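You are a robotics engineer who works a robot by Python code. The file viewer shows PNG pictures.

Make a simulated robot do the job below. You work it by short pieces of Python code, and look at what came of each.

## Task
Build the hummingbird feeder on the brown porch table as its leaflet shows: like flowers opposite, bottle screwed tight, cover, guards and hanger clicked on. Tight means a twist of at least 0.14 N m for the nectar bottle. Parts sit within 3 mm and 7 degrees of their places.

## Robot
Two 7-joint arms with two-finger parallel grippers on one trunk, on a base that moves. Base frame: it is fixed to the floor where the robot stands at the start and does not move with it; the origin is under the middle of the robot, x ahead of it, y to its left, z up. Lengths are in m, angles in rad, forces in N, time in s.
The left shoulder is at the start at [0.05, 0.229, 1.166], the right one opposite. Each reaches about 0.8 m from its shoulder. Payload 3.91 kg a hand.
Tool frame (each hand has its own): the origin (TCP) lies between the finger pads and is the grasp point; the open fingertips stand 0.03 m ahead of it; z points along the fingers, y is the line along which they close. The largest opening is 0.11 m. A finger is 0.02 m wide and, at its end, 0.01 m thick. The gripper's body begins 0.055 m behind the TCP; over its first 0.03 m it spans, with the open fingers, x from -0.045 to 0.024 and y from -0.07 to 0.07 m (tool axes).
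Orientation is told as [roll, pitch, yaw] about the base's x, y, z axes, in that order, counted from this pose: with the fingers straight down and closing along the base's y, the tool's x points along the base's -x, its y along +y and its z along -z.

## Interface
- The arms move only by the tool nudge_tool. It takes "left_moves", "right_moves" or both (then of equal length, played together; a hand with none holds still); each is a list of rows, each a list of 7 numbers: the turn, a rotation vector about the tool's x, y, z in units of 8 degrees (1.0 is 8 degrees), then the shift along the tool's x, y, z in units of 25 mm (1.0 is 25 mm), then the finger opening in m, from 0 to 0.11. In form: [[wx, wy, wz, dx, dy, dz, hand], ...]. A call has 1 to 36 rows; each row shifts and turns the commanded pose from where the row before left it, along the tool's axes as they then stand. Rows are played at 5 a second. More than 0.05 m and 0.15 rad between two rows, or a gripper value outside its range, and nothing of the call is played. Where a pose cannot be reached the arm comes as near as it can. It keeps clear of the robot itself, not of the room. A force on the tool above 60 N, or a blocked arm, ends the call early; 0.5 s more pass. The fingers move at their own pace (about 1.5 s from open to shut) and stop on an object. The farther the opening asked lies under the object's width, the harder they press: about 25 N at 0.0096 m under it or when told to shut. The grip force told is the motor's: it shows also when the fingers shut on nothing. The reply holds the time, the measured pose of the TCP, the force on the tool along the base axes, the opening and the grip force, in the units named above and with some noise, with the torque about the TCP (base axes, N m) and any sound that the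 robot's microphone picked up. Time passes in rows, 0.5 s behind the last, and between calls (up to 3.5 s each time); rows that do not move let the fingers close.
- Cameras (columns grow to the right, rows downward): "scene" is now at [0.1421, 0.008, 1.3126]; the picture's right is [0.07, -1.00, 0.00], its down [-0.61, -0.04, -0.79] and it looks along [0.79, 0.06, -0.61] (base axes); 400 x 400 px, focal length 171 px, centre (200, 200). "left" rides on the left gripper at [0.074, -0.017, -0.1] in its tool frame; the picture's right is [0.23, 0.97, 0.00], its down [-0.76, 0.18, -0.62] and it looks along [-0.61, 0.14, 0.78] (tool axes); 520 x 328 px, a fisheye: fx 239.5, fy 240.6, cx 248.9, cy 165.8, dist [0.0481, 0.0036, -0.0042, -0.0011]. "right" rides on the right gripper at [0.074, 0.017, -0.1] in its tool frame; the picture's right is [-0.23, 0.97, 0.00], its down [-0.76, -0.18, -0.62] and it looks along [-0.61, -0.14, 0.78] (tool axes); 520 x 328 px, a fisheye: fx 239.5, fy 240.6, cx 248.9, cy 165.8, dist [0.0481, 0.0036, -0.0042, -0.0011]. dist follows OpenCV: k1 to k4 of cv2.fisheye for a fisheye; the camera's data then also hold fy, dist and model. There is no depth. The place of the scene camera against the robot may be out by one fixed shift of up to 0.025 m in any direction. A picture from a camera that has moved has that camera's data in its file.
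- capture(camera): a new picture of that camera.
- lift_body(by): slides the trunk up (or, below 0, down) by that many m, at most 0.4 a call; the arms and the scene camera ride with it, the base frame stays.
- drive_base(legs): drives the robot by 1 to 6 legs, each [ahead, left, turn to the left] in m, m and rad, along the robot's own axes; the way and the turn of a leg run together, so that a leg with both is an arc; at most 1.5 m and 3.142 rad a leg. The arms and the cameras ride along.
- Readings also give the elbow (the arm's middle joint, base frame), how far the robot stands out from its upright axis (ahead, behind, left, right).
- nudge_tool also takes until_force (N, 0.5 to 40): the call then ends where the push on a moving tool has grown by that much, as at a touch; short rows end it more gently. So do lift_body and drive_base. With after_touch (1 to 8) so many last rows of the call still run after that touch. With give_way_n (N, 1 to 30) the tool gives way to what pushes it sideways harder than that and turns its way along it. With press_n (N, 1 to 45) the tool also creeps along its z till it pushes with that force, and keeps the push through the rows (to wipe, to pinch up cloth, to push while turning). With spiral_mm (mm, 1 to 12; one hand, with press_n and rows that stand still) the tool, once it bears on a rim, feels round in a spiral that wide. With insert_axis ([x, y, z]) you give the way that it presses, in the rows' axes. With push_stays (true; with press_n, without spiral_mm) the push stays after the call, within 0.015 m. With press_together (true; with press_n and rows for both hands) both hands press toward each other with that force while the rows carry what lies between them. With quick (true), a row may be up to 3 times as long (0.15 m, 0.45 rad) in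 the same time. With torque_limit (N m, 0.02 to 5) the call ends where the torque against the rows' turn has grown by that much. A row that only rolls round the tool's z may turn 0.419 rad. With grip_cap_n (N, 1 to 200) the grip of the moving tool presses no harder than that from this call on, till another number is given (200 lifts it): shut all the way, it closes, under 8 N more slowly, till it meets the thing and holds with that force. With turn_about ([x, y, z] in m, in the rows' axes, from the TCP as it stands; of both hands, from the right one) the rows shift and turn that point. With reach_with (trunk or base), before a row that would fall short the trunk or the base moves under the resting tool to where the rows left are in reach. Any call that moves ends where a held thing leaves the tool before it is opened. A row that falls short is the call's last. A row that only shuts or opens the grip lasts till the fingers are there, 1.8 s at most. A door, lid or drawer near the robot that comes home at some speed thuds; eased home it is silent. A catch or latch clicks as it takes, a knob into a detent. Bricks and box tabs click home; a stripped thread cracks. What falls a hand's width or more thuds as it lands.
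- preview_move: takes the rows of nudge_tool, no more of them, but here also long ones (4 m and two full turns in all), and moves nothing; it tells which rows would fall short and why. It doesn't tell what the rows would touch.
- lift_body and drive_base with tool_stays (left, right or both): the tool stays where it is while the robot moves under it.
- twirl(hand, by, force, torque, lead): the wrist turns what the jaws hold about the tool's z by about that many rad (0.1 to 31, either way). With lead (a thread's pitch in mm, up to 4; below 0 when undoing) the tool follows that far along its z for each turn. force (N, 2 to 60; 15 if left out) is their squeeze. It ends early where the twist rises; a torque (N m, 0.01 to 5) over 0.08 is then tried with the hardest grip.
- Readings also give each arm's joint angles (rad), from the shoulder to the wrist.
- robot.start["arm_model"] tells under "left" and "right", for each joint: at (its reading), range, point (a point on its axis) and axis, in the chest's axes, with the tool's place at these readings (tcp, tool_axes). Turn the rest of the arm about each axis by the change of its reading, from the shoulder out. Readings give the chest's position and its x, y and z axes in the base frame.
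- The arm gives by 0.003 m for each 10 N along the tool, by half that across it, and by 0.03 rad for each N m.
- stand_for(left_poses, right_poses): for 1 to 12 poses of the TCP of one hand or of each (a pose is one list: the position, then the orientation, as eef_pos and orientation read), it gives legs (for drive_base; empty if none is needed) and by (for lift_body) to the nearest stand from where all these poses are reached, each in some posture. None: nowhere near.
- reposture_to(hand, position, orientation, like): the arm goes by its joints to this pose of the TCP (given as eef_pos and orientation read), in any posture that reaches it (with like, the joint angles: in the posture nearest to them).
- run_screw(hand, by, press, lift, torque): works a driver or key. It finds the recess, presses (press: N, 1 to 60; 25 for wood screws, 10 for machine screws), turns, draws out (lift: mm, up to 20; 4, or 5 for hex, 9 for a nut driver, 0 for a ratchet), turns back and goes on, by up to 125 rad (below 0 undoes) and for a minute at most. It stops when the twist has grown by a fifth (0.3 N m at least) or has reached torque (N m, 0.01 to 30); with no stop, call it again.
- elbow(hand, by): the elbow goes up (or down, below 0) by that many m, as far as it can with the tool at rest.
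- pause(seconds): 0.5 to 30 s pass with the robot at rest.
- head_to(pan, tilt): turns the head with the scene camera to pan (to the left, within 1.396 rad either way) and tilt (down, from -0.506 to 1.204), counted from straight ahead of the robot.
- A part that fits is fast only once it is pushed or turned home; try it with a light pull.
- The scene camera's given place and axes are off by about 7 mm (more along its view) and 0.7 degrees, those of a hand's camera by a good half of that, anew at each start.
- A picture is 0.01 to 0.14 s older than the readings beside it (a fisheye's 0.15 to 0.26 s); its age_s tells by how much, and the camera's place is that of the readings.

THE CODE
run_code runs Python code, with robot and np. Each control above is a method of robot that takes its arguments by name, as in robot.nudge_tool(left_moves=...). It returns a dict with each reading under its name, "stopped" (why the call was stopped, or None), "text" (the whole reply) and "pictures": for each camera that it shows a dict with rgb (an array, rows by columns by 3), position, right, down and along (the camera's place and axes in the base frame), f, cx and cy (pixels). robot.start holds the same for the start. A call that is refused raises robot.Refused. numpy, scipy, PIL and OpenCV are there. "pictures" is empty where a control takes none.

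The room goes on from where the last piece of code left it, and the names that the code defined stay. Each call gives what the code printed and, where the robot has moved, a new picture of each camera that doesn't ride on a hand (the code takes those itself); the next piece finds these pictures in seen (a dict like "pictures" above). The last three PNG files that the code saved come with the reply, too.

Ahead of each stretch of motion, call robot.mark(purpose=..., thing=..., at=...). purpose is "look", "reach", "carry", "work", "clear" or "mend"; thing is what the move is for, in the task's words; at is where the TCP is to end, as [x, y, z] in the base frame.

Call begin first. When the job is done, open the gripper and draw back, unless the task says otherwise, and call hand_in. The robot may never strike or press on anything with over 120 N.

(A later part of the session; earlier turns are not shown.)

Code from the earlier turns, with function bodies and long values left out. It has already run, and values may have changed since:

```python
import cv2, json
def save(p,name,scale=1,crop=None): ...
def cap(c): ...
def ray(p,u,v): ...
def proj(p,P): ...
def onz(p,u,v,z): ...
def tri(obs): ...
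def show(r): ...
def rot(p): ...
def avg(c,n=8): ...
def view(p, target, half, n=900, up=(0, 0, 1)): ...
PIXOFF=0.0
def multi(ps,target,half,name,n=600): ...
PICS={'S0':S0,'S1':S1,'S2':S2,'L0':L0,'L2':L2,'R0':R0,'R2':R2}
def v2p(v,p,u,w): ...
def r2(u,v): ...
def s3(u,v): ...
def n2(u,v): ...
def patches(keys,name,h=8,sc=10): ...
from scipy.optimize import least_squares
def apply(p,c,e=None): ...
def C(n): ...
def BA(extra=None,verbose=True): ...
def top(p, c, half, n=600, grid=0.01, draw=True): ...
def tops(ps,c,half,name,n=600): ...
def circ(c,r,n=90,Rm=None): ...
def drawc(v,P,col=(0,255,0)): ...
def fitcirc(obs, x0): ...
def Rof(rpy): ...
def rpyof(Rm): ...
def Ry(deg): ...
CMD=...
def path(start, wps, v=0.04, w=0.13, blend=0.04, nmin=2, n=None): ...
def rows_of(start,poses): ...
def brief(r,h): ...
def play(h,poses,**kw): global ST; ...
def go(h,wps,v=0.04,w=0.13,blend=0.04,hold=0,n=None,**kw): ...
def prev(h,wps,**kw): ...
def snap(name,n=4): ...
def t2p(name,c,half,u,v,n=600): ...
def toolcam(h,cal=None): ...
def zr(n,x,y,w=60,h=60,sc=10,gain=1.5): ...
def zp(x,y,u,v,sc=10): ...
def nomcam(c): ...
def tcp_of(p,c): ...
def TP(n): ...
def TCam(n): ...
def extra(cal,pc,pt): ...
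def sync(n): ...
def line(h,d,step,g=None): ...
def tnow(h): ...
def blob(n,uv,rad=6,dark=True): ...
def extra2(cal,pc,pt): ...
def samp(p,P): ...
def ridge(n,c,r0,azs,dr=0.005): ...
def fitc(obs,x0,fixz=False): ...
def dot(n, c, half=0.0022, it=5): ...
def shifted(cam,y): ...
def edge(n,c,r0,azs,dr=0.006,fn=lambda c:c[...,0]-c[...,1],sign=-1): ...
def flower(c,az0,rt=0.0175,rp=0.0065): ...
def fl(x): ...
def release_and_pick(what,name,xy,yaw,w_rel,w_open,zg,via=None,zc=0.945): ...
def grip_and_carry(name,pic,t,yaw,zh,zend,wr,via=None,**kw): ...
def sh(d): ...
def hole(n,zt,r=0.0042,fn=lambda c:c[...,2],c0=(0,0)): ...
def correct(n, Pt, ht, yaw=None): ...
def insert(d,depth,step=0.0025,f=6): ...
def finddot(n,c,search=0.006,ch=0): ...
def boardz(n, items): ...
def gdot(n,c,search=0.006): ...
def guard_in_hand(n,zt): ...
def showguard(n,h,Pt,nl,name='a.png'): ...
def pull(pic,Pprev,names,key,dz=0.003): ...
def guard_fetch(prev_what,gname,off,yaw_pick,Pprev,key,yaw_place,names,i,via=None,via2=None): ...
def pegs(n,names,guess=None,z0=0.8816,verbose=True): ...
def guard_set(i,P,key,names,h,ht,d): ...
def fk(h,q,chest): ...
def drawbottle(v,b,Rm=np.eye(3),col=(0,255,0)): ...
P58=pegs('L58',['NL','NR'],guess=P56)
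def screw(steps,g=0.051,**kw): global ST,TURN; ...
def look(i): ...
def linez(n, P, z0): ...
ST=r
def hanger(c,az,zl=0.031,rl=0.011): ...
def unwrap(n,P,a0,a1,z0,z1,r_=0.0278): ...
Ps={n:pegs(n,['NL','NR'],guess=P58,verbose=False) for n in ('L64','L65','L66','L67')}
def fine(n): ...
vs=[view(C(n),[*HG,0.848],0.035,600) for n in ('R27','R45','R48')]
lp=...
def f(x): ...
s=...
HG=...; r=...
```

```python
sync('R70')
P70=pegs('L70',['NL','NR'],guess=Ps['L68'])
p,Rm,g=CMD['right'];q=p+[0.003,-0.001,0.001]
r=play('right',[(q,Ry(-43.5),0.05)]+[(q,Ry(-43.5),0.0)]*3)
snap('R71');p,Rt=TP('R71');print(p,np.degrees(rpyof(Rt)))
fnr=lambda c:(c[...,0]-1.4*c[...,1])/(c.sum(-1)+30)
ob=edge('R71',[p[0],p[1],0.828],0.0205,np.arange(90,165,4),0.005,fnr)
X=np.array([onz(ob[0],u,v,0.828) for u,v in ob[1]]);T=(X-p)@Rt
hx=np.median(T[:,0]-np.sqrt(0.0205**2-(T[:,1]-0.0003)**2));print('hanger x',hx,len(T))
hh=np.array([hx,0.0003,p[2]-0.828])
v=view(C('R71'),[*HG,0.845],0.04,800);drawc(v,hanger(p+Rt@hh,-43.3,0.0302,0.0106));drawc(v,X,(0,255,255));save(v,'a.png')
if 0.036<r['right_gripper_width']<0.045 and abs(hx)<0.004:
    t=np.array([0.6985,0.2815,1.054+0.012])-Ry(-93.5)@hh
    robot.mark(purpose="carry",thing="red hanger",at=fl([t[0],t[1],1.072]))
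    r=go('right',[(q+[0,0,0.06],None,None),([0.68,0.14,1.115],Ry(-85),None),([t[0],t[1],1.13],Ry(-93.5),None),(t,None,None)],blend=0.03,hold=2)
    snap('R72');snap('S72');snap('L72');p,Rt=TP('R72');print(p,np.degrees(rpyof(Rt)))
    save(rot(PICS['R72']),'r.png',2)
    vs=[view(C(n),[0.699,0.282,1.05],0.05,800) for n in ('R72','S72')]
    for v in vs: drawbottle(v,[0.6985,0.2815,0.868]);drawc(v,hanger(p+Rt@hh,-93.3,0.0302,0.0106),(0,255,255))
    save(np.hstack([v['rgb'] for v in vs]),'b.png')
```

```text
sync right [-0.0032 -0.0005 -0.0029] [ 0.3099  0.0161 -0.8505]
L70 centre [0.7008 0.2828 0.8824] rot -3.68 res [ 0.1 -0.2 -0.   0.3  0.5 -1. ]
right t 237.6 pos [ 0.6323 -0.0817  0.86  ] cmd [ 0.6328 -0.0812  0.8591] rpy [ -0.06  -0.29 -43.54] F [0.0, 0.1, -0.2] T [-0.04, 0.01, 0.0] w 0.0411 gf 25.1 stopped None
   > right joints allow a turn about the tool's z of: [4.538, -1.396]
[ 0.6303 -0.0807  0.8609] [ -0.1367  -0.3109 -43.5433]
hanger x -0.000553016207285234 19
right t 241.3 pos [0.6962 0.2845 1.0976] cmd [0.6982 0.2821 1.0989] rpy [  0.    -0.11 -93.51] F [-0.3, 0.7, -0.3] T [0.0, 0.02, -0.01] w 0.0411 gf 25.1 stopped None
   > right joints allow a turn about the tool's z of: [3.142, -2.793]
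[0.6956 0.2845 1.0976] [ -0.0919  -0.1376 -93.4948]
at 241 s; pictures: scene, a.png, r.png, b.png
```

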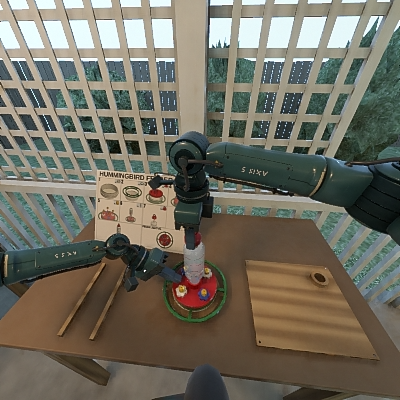

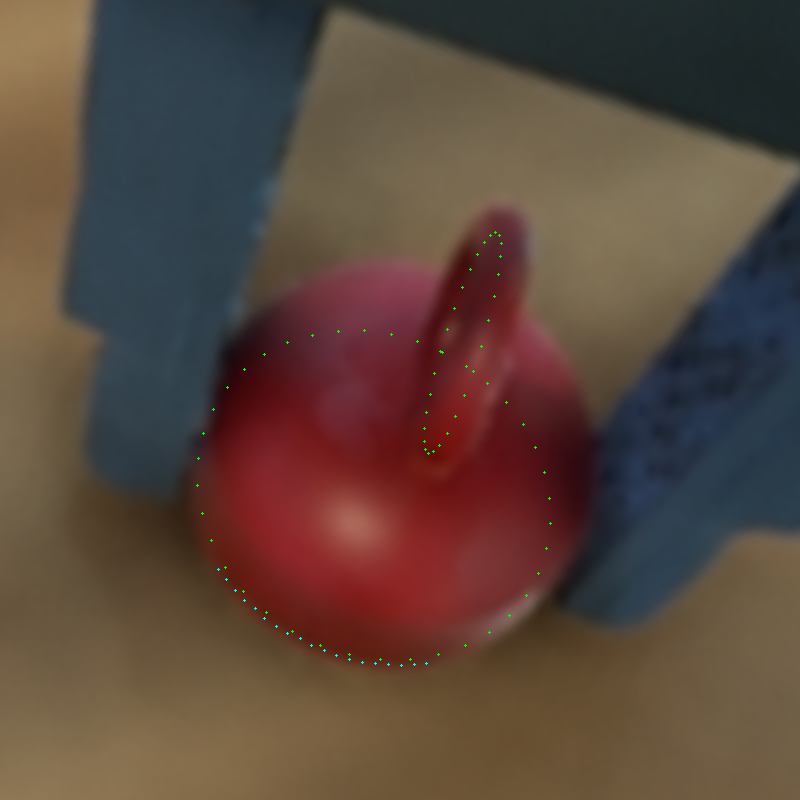

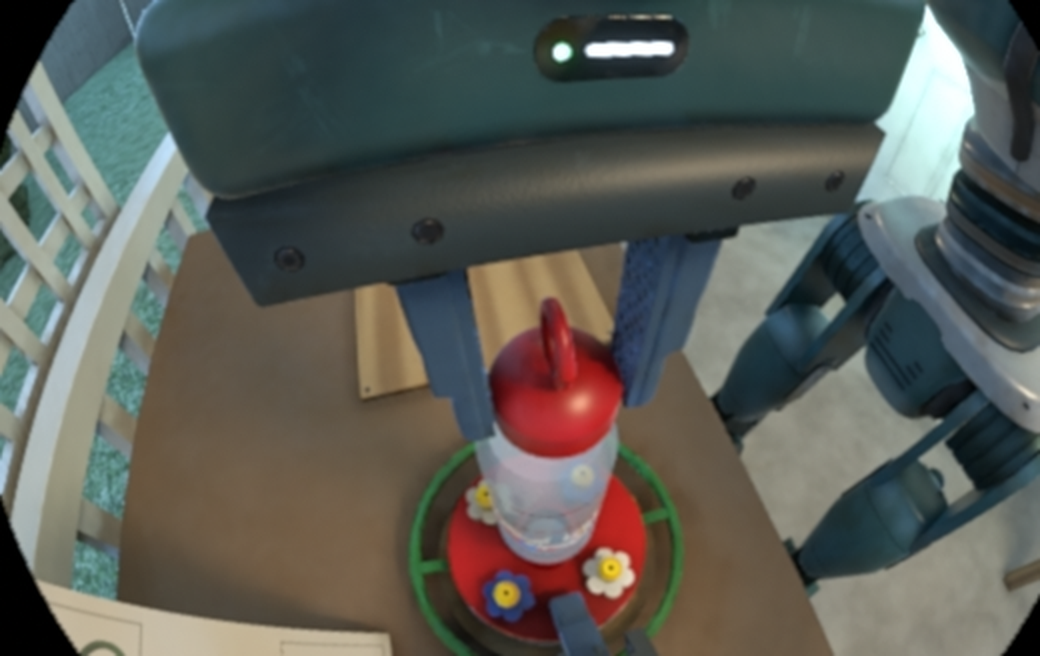

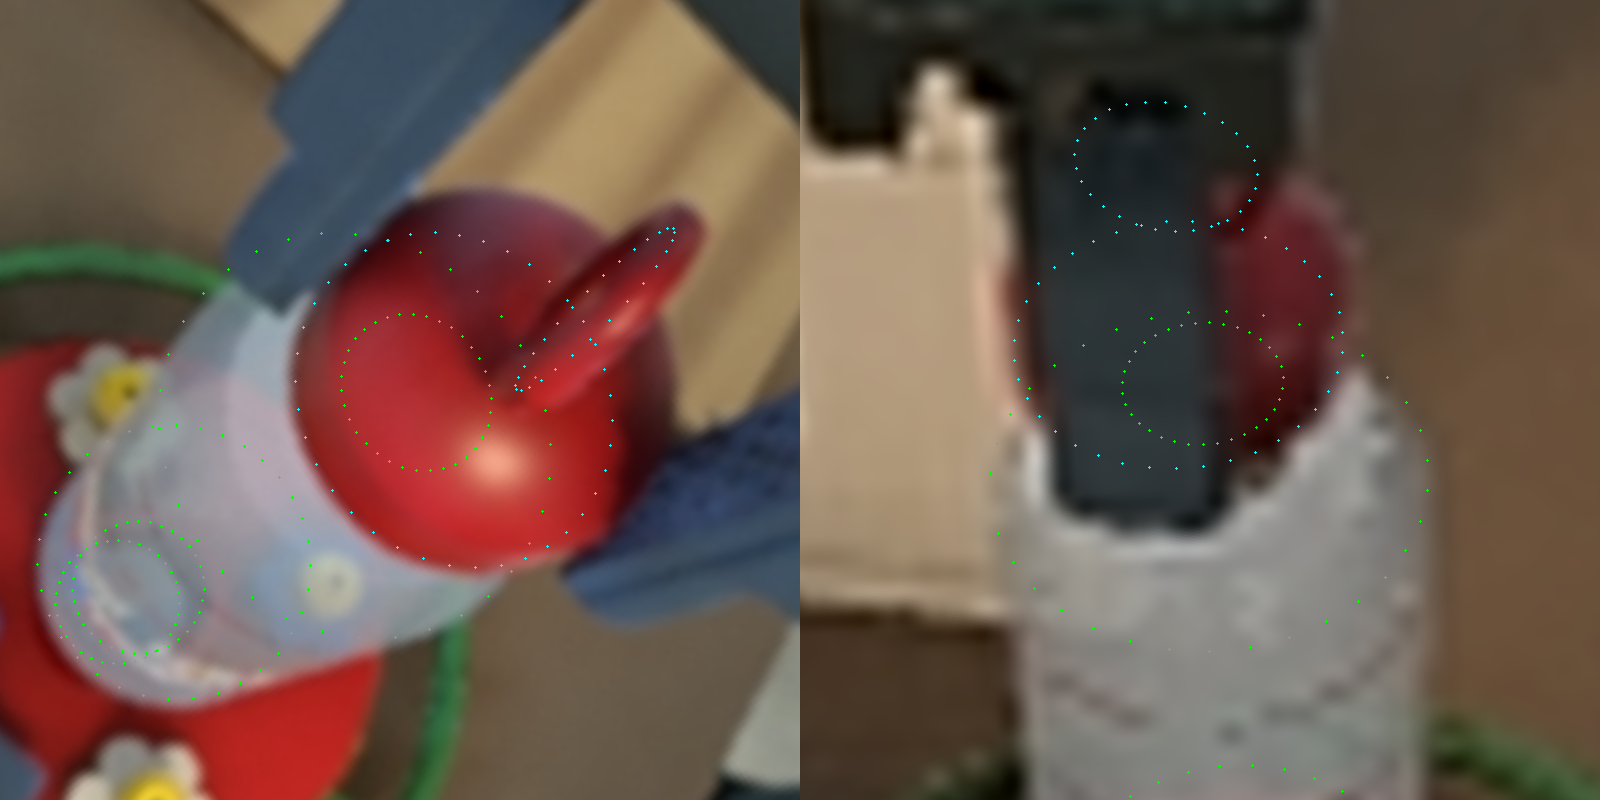

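```python
ROT=-3.5
P72=pegs('R72',['FL','NL'],guess=P70)
d=correct('R72',np.array([*P72['C'][:2],1.054]),hh)
d2=correct('R72',np.array([0.6975,0.2815,1.054]),hh)
p,Rt=TP('R72');hc=p+Rt@hh;print(hc)
v=view(C('R72'),[0.698,0.282,1.04],0.06,800)
drawc(v,circ(np.array([*P72['C'][:2],1.054]),0.0108,36),(0,255,0))
drawc(v,circ(np.array([*P72['C'][:2],1.036]),0.028,36),(0,255,0))
drawc(v,circ(np.array([*P72['C'][:2],0.93]),0.028,36),(0,255,0))
drawc(v,circ(hc,0.02,36),(0,0,255))
v2=view(C('S72'),[0.698,0.282,1.04],0.06,800)
save(np.hstack([v['rgb'],v2['rgb']]),'a.png')
save(PICS['R72']['rgb'],'b.png')
```

```text
R72 centre [0.6968 0.2816 0.8817] rot -3.38 res [-0.   0.1  0.  -0.1  0.1  0.2]
correction [ 0.001  -0.0022  0.    ] target in tool [-0.0027  0.0014  0.0436]
correction [ 0.0017 -0.0023  0.    ] target in tool [-0.0027  0.0021  0.0436]
[0.6959 0.2838 1.0647]
at 241 s; pictures: a.png, b.png
```

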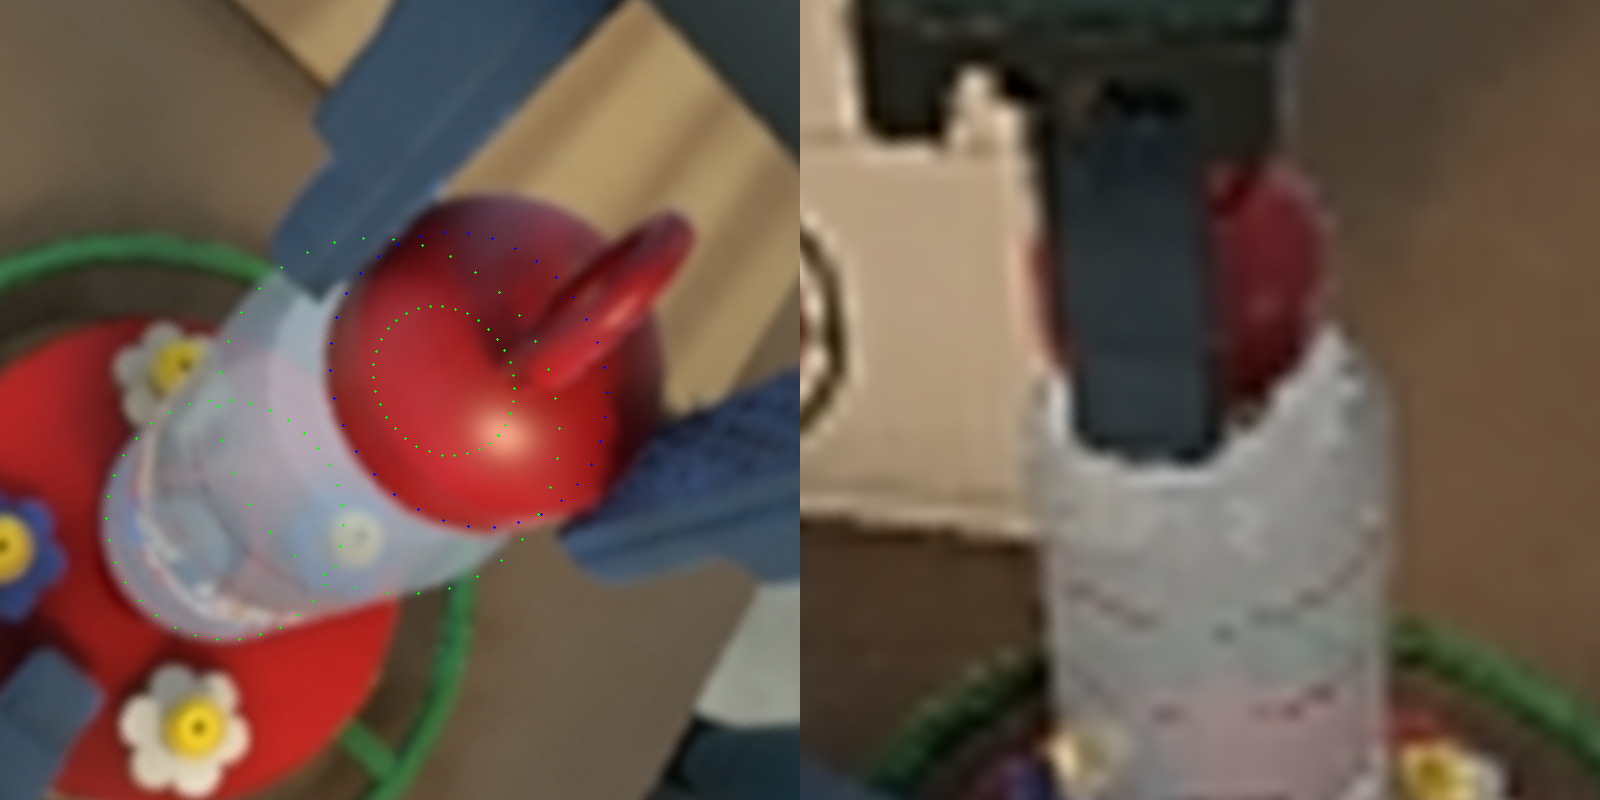

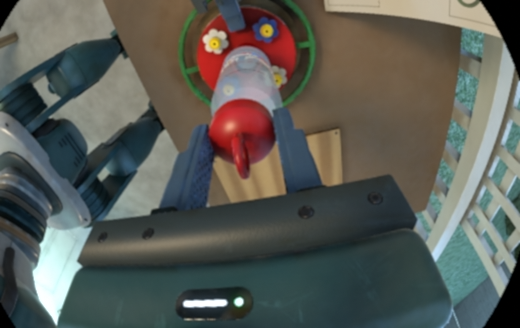

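```python
snap('S73',8)
cam=C('S73');print(cam['position'])
# rectified plane x=0.698 : columns = -y, rows = -z
ys=np.linspace(0.282+0.05,0.282-0.05,800);zs=np.linspace(1.13,0.98,1200)
Y,Z=np.meshgrid(ys,zs);P=np.stack([np.full_like(Y,0.698),Y,Z],-1)
uv=proj(cam,P.reshape(-1,3)).reshape(1200,800,2).astype(np.float32)
im=cv2.remap(cam['rgb'],uv[...,0]-PIXOFF,uv[...,1]-PIXOFF,cv2.INTER_CUBIC)
im2=(np.clip(im/255.,0,1)**0.7*255).astype(np.uint8)
for k in range(0,800,80): im2[::8,k]=(0,255,0)
save(im2,'a.png')
import matplotlib
matplotlib.use('Agg')
import matplotlib.pyplot as plt
```

```text
[0.4127 0.2425 1.3887]
Traceback (most recent call last):
  File "code92", line 11, in <module>
    import matplotlib
ModuleNotFoundError: No module named 'matplotlib'
at 241 s; pictures: a.png
```

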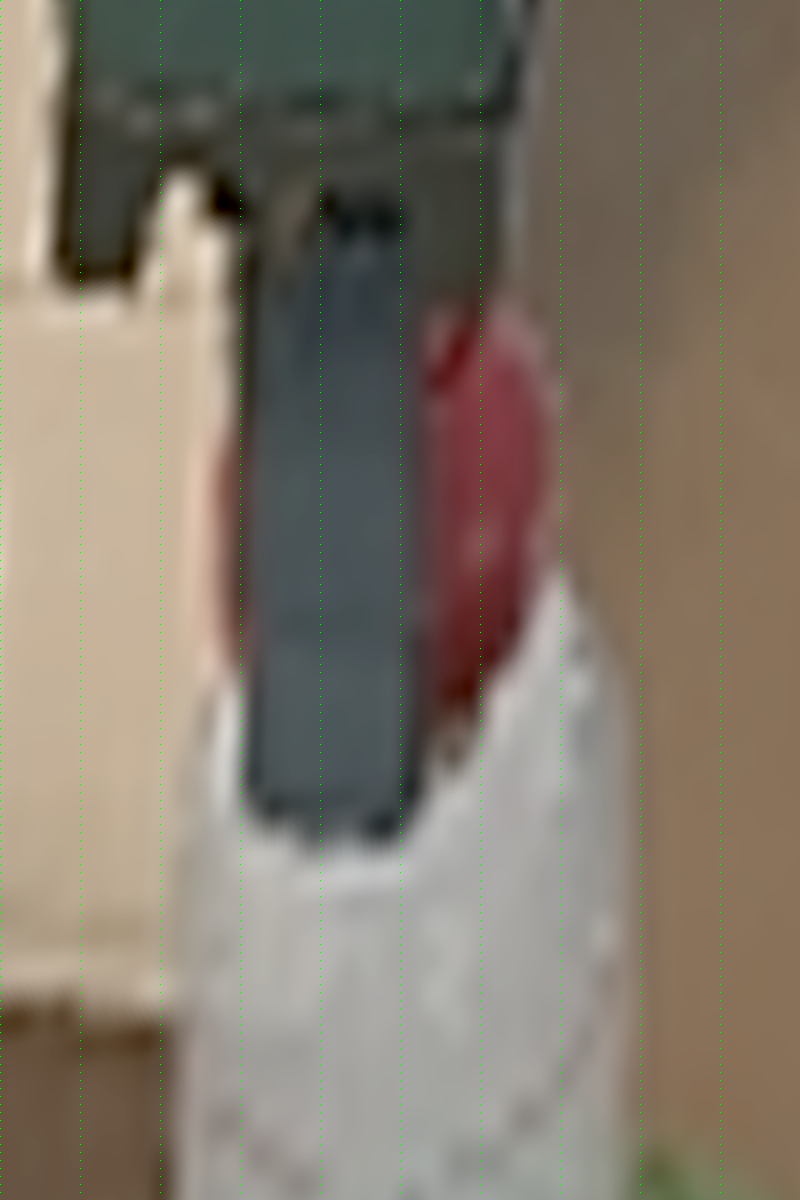

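```python
d=np.array([0.0014,-0.0024,0])
robot.mark(purpose='work',thing='hanger',at=[0.6996,0.2797,1.073])
r=insert(d,0.028,0.002,12)
print(r['text'] if isinstance(r,dict) else r)
snap('R74');snap('S74')
p,Rt=TP('R74');print(p,CMD['right'][0])
multi([C('R74'),C('S74')],[0.698,0.282,1.04],0.06,'a.png',800)
```

```text
right t 245.1 pos [0.6986 0.2812 1.0771] cmd [0.6986 0.2812 1.0771] rpy [  0.    -0.11 -93.51] F [0.1, 0.1, 2.1] T [0.03, 0.0, 0.0] w 0.0409 gf 25.2 stopped stopped in row 15 (right hand): the force on the tool changed by as much as was asked; the commanded pose now lies on the row's line, as far along as the tool got
   > right joints allow a turn about the tool's z of: [3.142, -2.793]
   > heard: snap
   > stopped in row 15 (right hand): the force on the tool changed by as much as was asked; the commanded pose now lies on the row's line, as far along as the tool got
t: 245.1
left_eef_pos: [0.7016, 0.3516, 0.8917]
left_orientation: [-0.875, -0.003, -0.001]
left_ft_force: [0.1, 1.0, 10.1]
left_still pressing with: 10
left_torque: [-0.14, 0.03, 0.04]
left_gripper_width: 0.0
left_gripper_force: 17.6
left_joint angles: [0.948, 0.862, -1.496, 1.632, -1.101, 0.702, -2.88]
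left_elbow: [0.5032, 0.695, 1.1305]
right_eef_pos: [0.6986, 0.2812, 1.0771]
right_orientation: [0.0, -0.002, -1.632]
right_ft_force: [0.1, 0.1, 2.1]
right_torque: [0.03, 0.0, 0.0]
right_gripper_width: 0.0409
right_gripper_force: 25.2
right_joint angles: [1.546, 0.134, -1.503, 1.552, -1.595, 1.637, -0.098]
right_elbow: [0.6325, -0.0106, 1.2484]
right joints allow a turn about the tool's z of: [3.142, -2.793]
trunk travel left (down, up): [-0.474, 0.029]
robot x, y, heading: [0.2739, 0.2413, -0.008]
stands out: [0.482, 0.295, 0.516, 0.304]
chest position: [0.2738, 0.2393, 1.2541]
chest axes: [[1.0, -0.0016, 0.0009], [0.0016, 1.0, 0.0002], [-0.0009, -0.0002, 1.0]]
head pan, tilt: [0.072, 0.621]
heard: snap
stopped in row 15 (right hand): the force on the tool changed by as much as was asked; the commanded pose now lies on the row's line, as far along as the tool got
[0.6975 0.2812 1.0769] [0.6986 0.2812 1.0771]
at 245 s; pictures: scene, a.png
```

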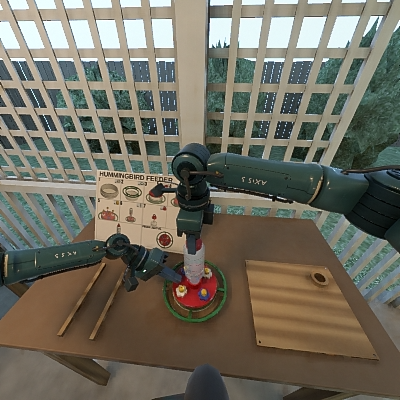

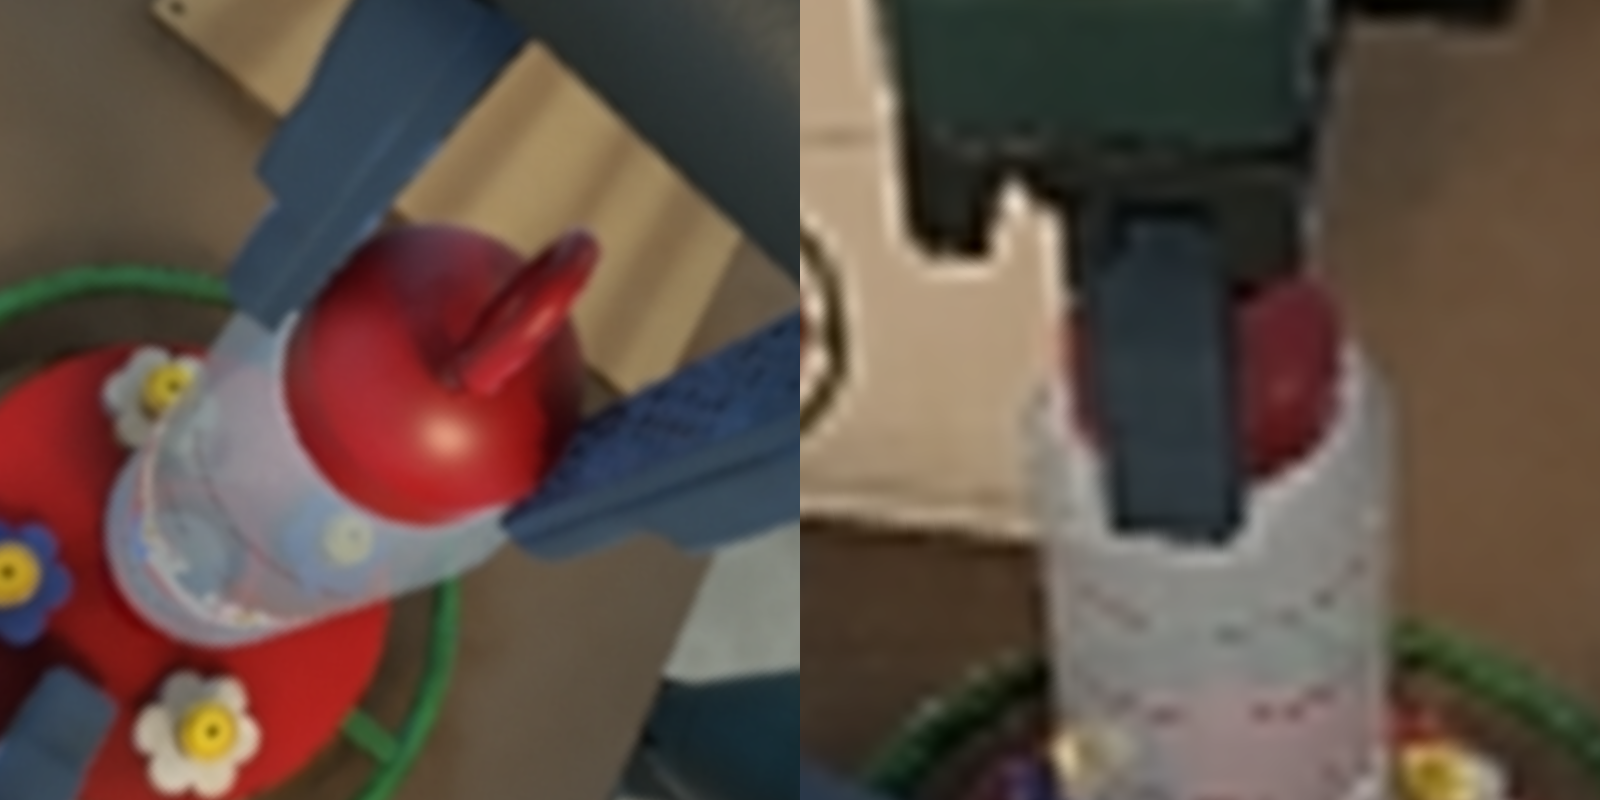

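```python
robot.mark(purpose='work',thing='hanger',at=list(CMD['right'][0]+[0,0,0.0025]))
r=play('right',line('right',[0,0,0.0027],0.0009)+[(CMD['right'][0]+[0,0,0.0027],CMD['right'][1],0.0)]*2,until_force=8)
print(ST['left_ft_force'],ST['right_ft_force'])
snap('R75');snap('S75')
p,Rt=TP('R75');print(p,CMD['right'][0])
a=PICS['R74']['rgb'][0:220,150:350];b=PICS['R75']['rgb'][0:220,150:350]
save(cv2.resize(np.hstack([a,b]),None,fx=4,fy=4,interpolation=cv2.INTER_CUBIC),'a.png')
```

```text
right t 246.3 pos [0.6981 0.2812 1.0773] cmd [0.6986 0.2812 1.0798] rpy [  0.    -0.11 -93.51] F [0.4, 1.0, -6.9] T [0.04, -0.11, -0.06] w 0.0409 gf 24.9 stopped None
   > right joints allow a turn about the tool's z of: [3.142, -2.793]
[-0.5, -0.3, 9.4] [0.4, 1.0, -6.9]
[0.697  0.2813 1.0771] [0.6986 0.2812 1.0798]
at 246 s; pictures: scene, a.png
```

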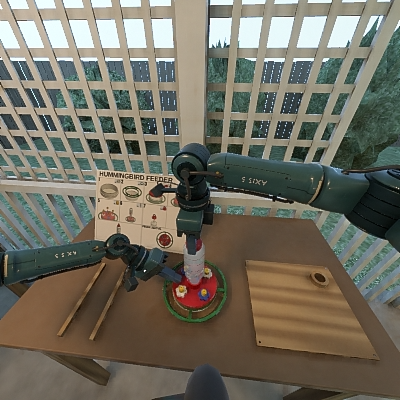

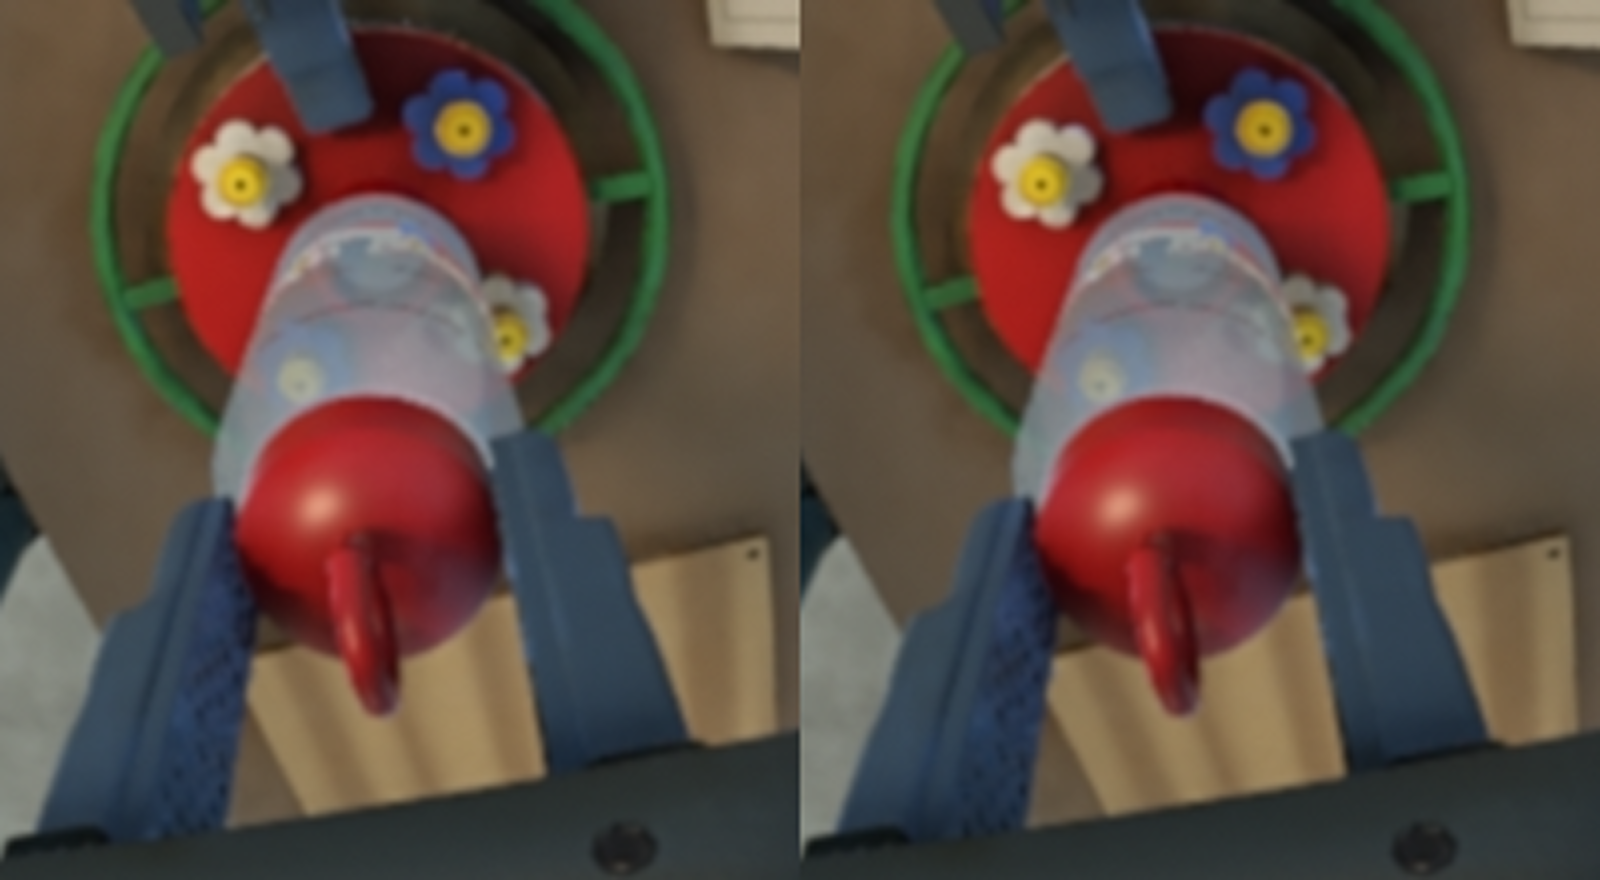

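```python
snap('L75');sync('L75')
pl=CMD['left'][0];pr=CMD['right'][0]
WL=[(pl+[0,0.025,0.045],None,0.0),(np.array([0.67,0.48,0.98]),None,0.06)]
WR=[(pr+[0,0,0.06],None,0.07),(np.array([0.65,0.12,1.14]),None,0.07)]
prev('left',WL);prev('right',WR)
```

```text
sync left [0.0005 0.0001 0.0004] [ 0.0103 -0.2079  0.1551]
7 rows: every row is in reach
8 rows: every row is in reach
at 246 s; pictures: scene
```

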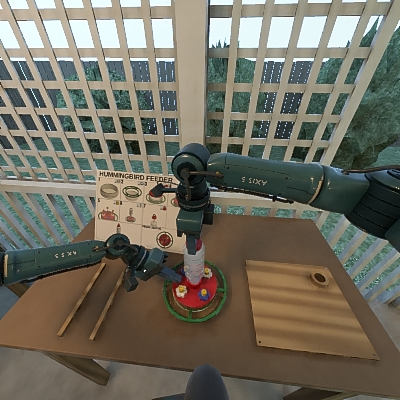

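```python
robot.mark(purpose='clear',thing='hanger',at=[0.65,0.12,1.14])
p,Rm,g=CMD['right'];q=p+[0,0,-0.0021]
r=play('right',[(q,Rm,0.0),(q,Rm,0.062)])
pr=CMD['right'][0]
WR=[(pr+[0,0,0.062],None,0.07),(np.array([0.65,0.12,1.14]),None,0.07)]
n=11
pR=path(CMD['right'],WR,blend=0.025,n=n);pL=path(CMD['left'],WL,blend=0.02,n=n)
r=robot.nudge_tool(left_moves=rows_of(CMD['left'],pL),right_moves=rows_of(CMD['right'],pR));ST=r
print(r['text'])
if not r['stopped']:
    CMD['left']=list(pL[-1]);CMD['right']=list(pR[-1])
snap('S76',8);snap('R76',6);snap('L76',6)
multi([C('L76'),C('S76'),C('R76')],[0.698,0.282,0.96],0.15,'a.png',660)
save(np.hstack([PICS['L76']['rgb'],PICS['R76']['rgb']]),'b.png')
```

```text
right t 247.2 pos [0.6977 0.2809 1.0773] cmd [0.6986 0.2812 1.0777] rpy [  0.06  -0.11 -93.51] F [-0.2, 0.3, -0.2] T [-0.03, -0.02, -0.03] w 0.0621 gf 0.0 stopped None
   > right joints allow a turn about the tool's z of: [3.142, -2.793]
t: 249.7
left_eef_pos: [0.6691, 0.4801, 0.9755]
left_orientation: [-0.869, -0.004, -0.002]
left_ft_force: [-0.5, -0.3, 0.6]
left_torque: [0.01, -0.01, -0.01]
left_gripper_width: 0.0598
left_gripper_force: 0.1
left_joint angles: [0.873, 1.264, -1.239, 1.805, -0.944, 0.974, -3.009]
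left_elbow: [0.4125, 0.7595, 1.1867]
right_eef_pos: [0.6502, 0.1197, 1.1382]
right_orientation: [0.0, 0.0, -1.632]
right_ft_force: [0.6, 0.0, -0.4]
right_torque: [0.0, -0.02, 0.0]
right_gripper_width: 0.0681
right_gripper_force: 0.1
right_joint angles: [1.607, 0.667, -1.353, 2.042, -1.433, 1.772, -0.119]
right_elbow: [0.5772, -0.1659, 1.2682]
left joints allow a turn about the tool's z of: [0.0, -6.283]
right joints allow a turn about the tool's z of: [3.142, -2.793]
trunk travel left (down, up): [-0.474, 0.029]
robot x, y, heading: [0.2739, 0.2413, -0.008]
stands out: [0.44, 0.295, 0.583, 0.469]
chest position: [0.2745, 0.2406, 1.2533]
chest axes: [[1.0, -0.0016, 0.0], [0.0016, 1.0, 0.0], [0.0, 0.0, 1.0]]
head pan, tilt: [0.072, 0.621]
at 250 s; pictures: scene, a.png, b.png
```

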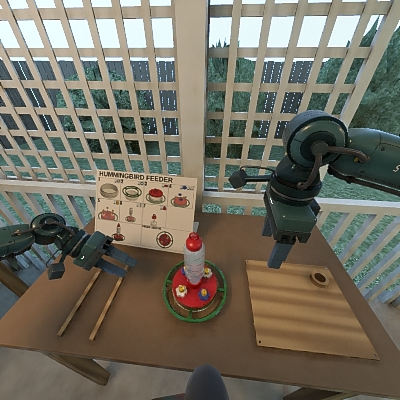

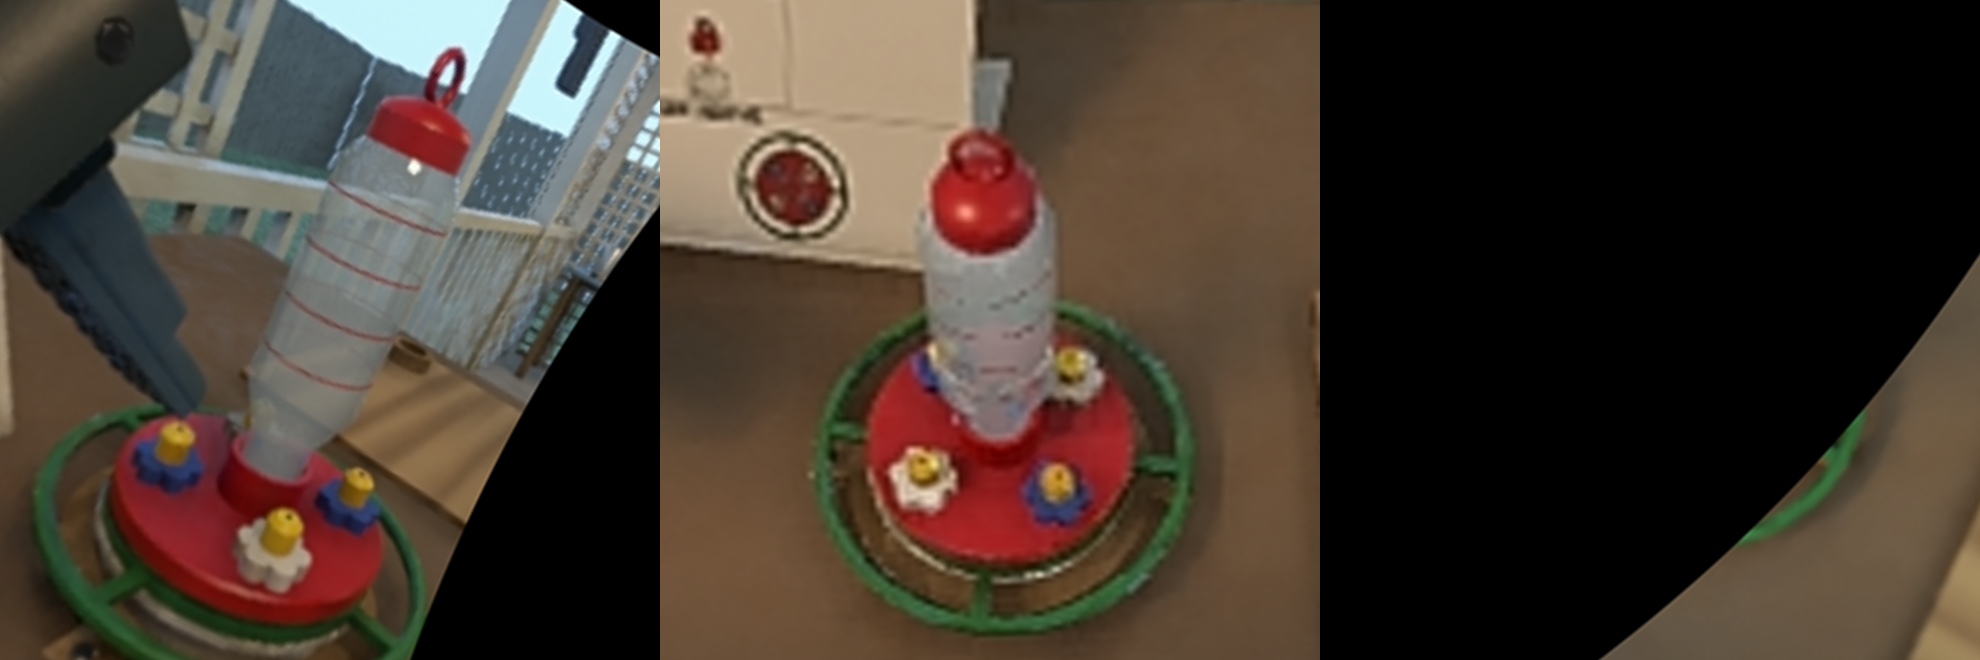

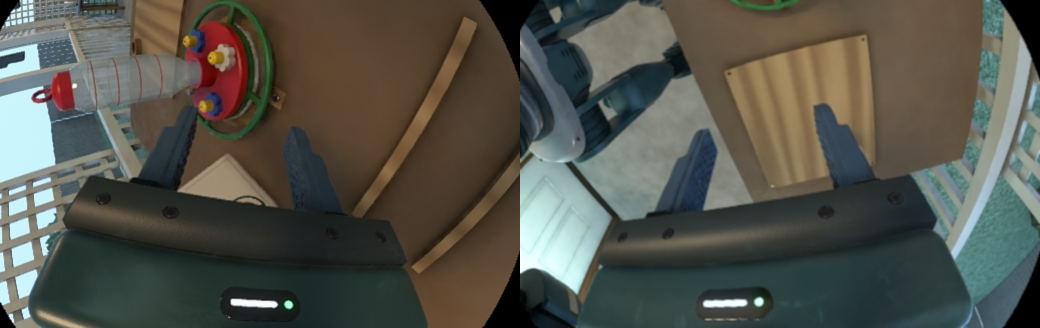

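```python
snap('L77',12)
cam=C('L77')
v1=view(cam,[0.698,0.282,1.045],0.05,800,up=(-0.5,0,1))
v2=view(cam,[0.698,0.282,0.875],0.11,800,up=(-0.5,0,1))
save(np.hstack([v1['rgb'],v2['rgb']]),'a.png')
v3=view(cam,[0.698,0.282,0.96],0.16,1000,up=(-0.5,0,1))
for z,r_ in ((0.93,0.028),(1.02,0.028),(1.044,0.0205)): drawc(v3,circ(np.array([0.698,0.282,z]),r_,40),(0,255,0))
save(v3['rgb'],'b.png')
print([k for k in PICS])
```

```text
['S0', 'S1', 'S2', 'L0', 'L2', 'R0', 'R2', 'R3', 'S3', 'L3', 'R4', 'R5', 'R6', 'S6', 'L6', 'R7', 'S7', 'L7', 'R8', 'L8', 'S8', 'R9', 'L9', 'S9', 'L10', 'L11', 'L12', 'R12', 'S12', 'R13', 'L13', 'S13', 'R14', 'R15', 'L15', 'R16', 'L16', 'S16', 'R17', 'L17', 'S17', 'R18', 'L18', 'R19', 'L19', 'R20', 'S20', 'L20', 'R21', 'S21', 'R22', 'R23', 'L23', 'R24', 'R25', 'L25', 'R26', 'R27', 'R28', 'L28', 'R29', 'L29', 'R30', 'L30', 'R31', 'R32', 'L32', 'R33', 'R34', 'L34', 'R35', 'L35', 'R36', 'R37', 'L37', 'R38', 'L38', 'R39', 'L39', 'R40', 'R41', 'R42', 'L42', 'R43', 'L43', 'R43p', 'S44', 'R45', 'R46', 'L46', 'R47', 'L47', 'R47p', 'R48', 'R49', 'L49', 'R49a', 'R50', 'L50', 'R50p', 'S50', 'S51', 'L51', 'R51', 'R52', 'L52', 'S52', 'R53', 'L53', 'S53', 'R54', 'R55', 'L55', 'S55', 'R56', 'L56', 'S56', 'R57', 'L57', 'S57', 'L58', 'R58', 'L59', 'R59', 'L60', 'R60', 'L61', 'R61', 'L62', 'R62', 'L63', 'R63', 'L64', 'R64', 'L65', 'R65', 'L66', 'R66', 'L67', 'R67', 'L68', 'R68', 'R69', 'R70', 'S70', 'L70', 'R71', 'R72', 'S72', 'L72', 'S73', 'R74', 'S74', 'R75', 'S75', 'L75', 'S76', 'R76', 'L76', 'L77']
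at 250 s; pictures: a.png, b.png
```

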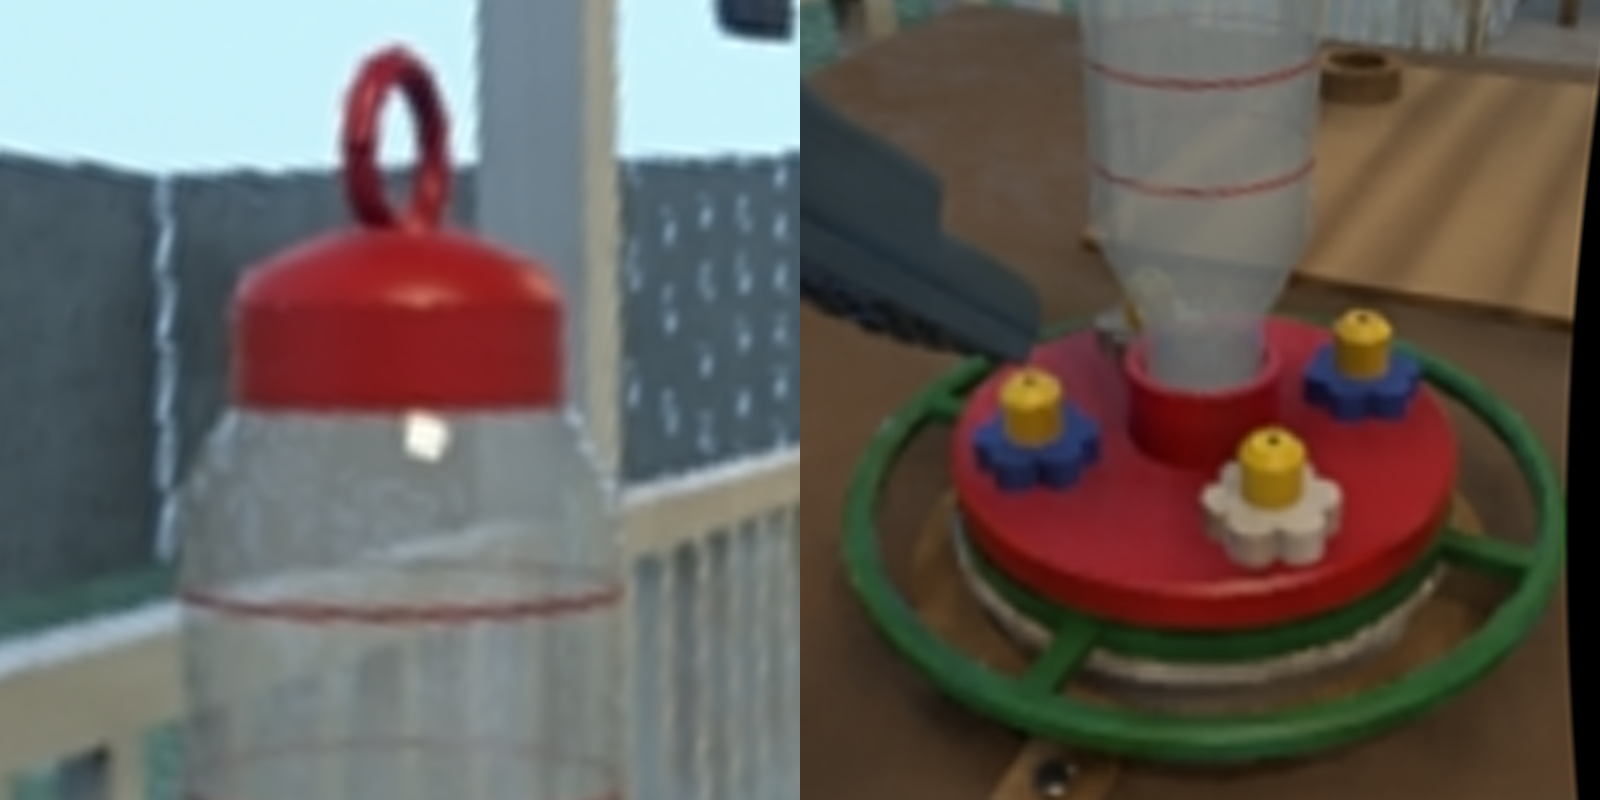

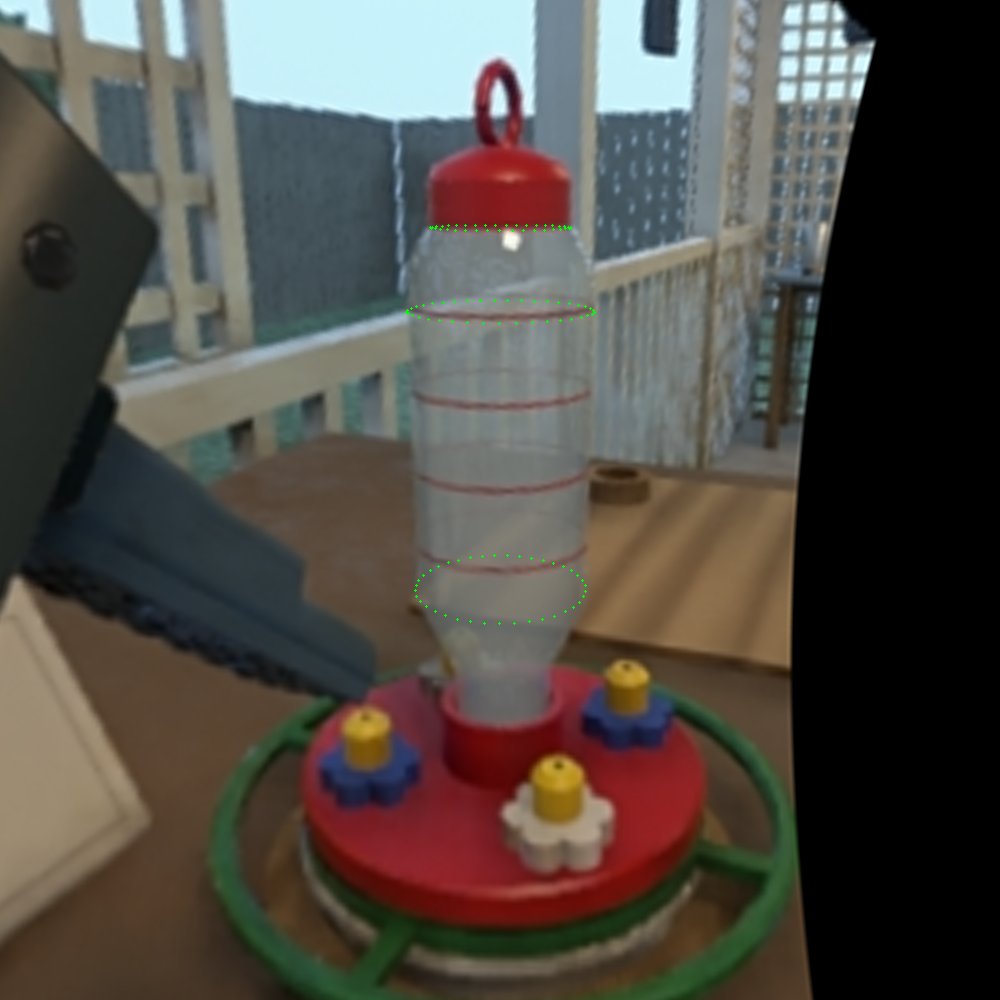

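Request:
hand_in()

```text
Handed in.
```

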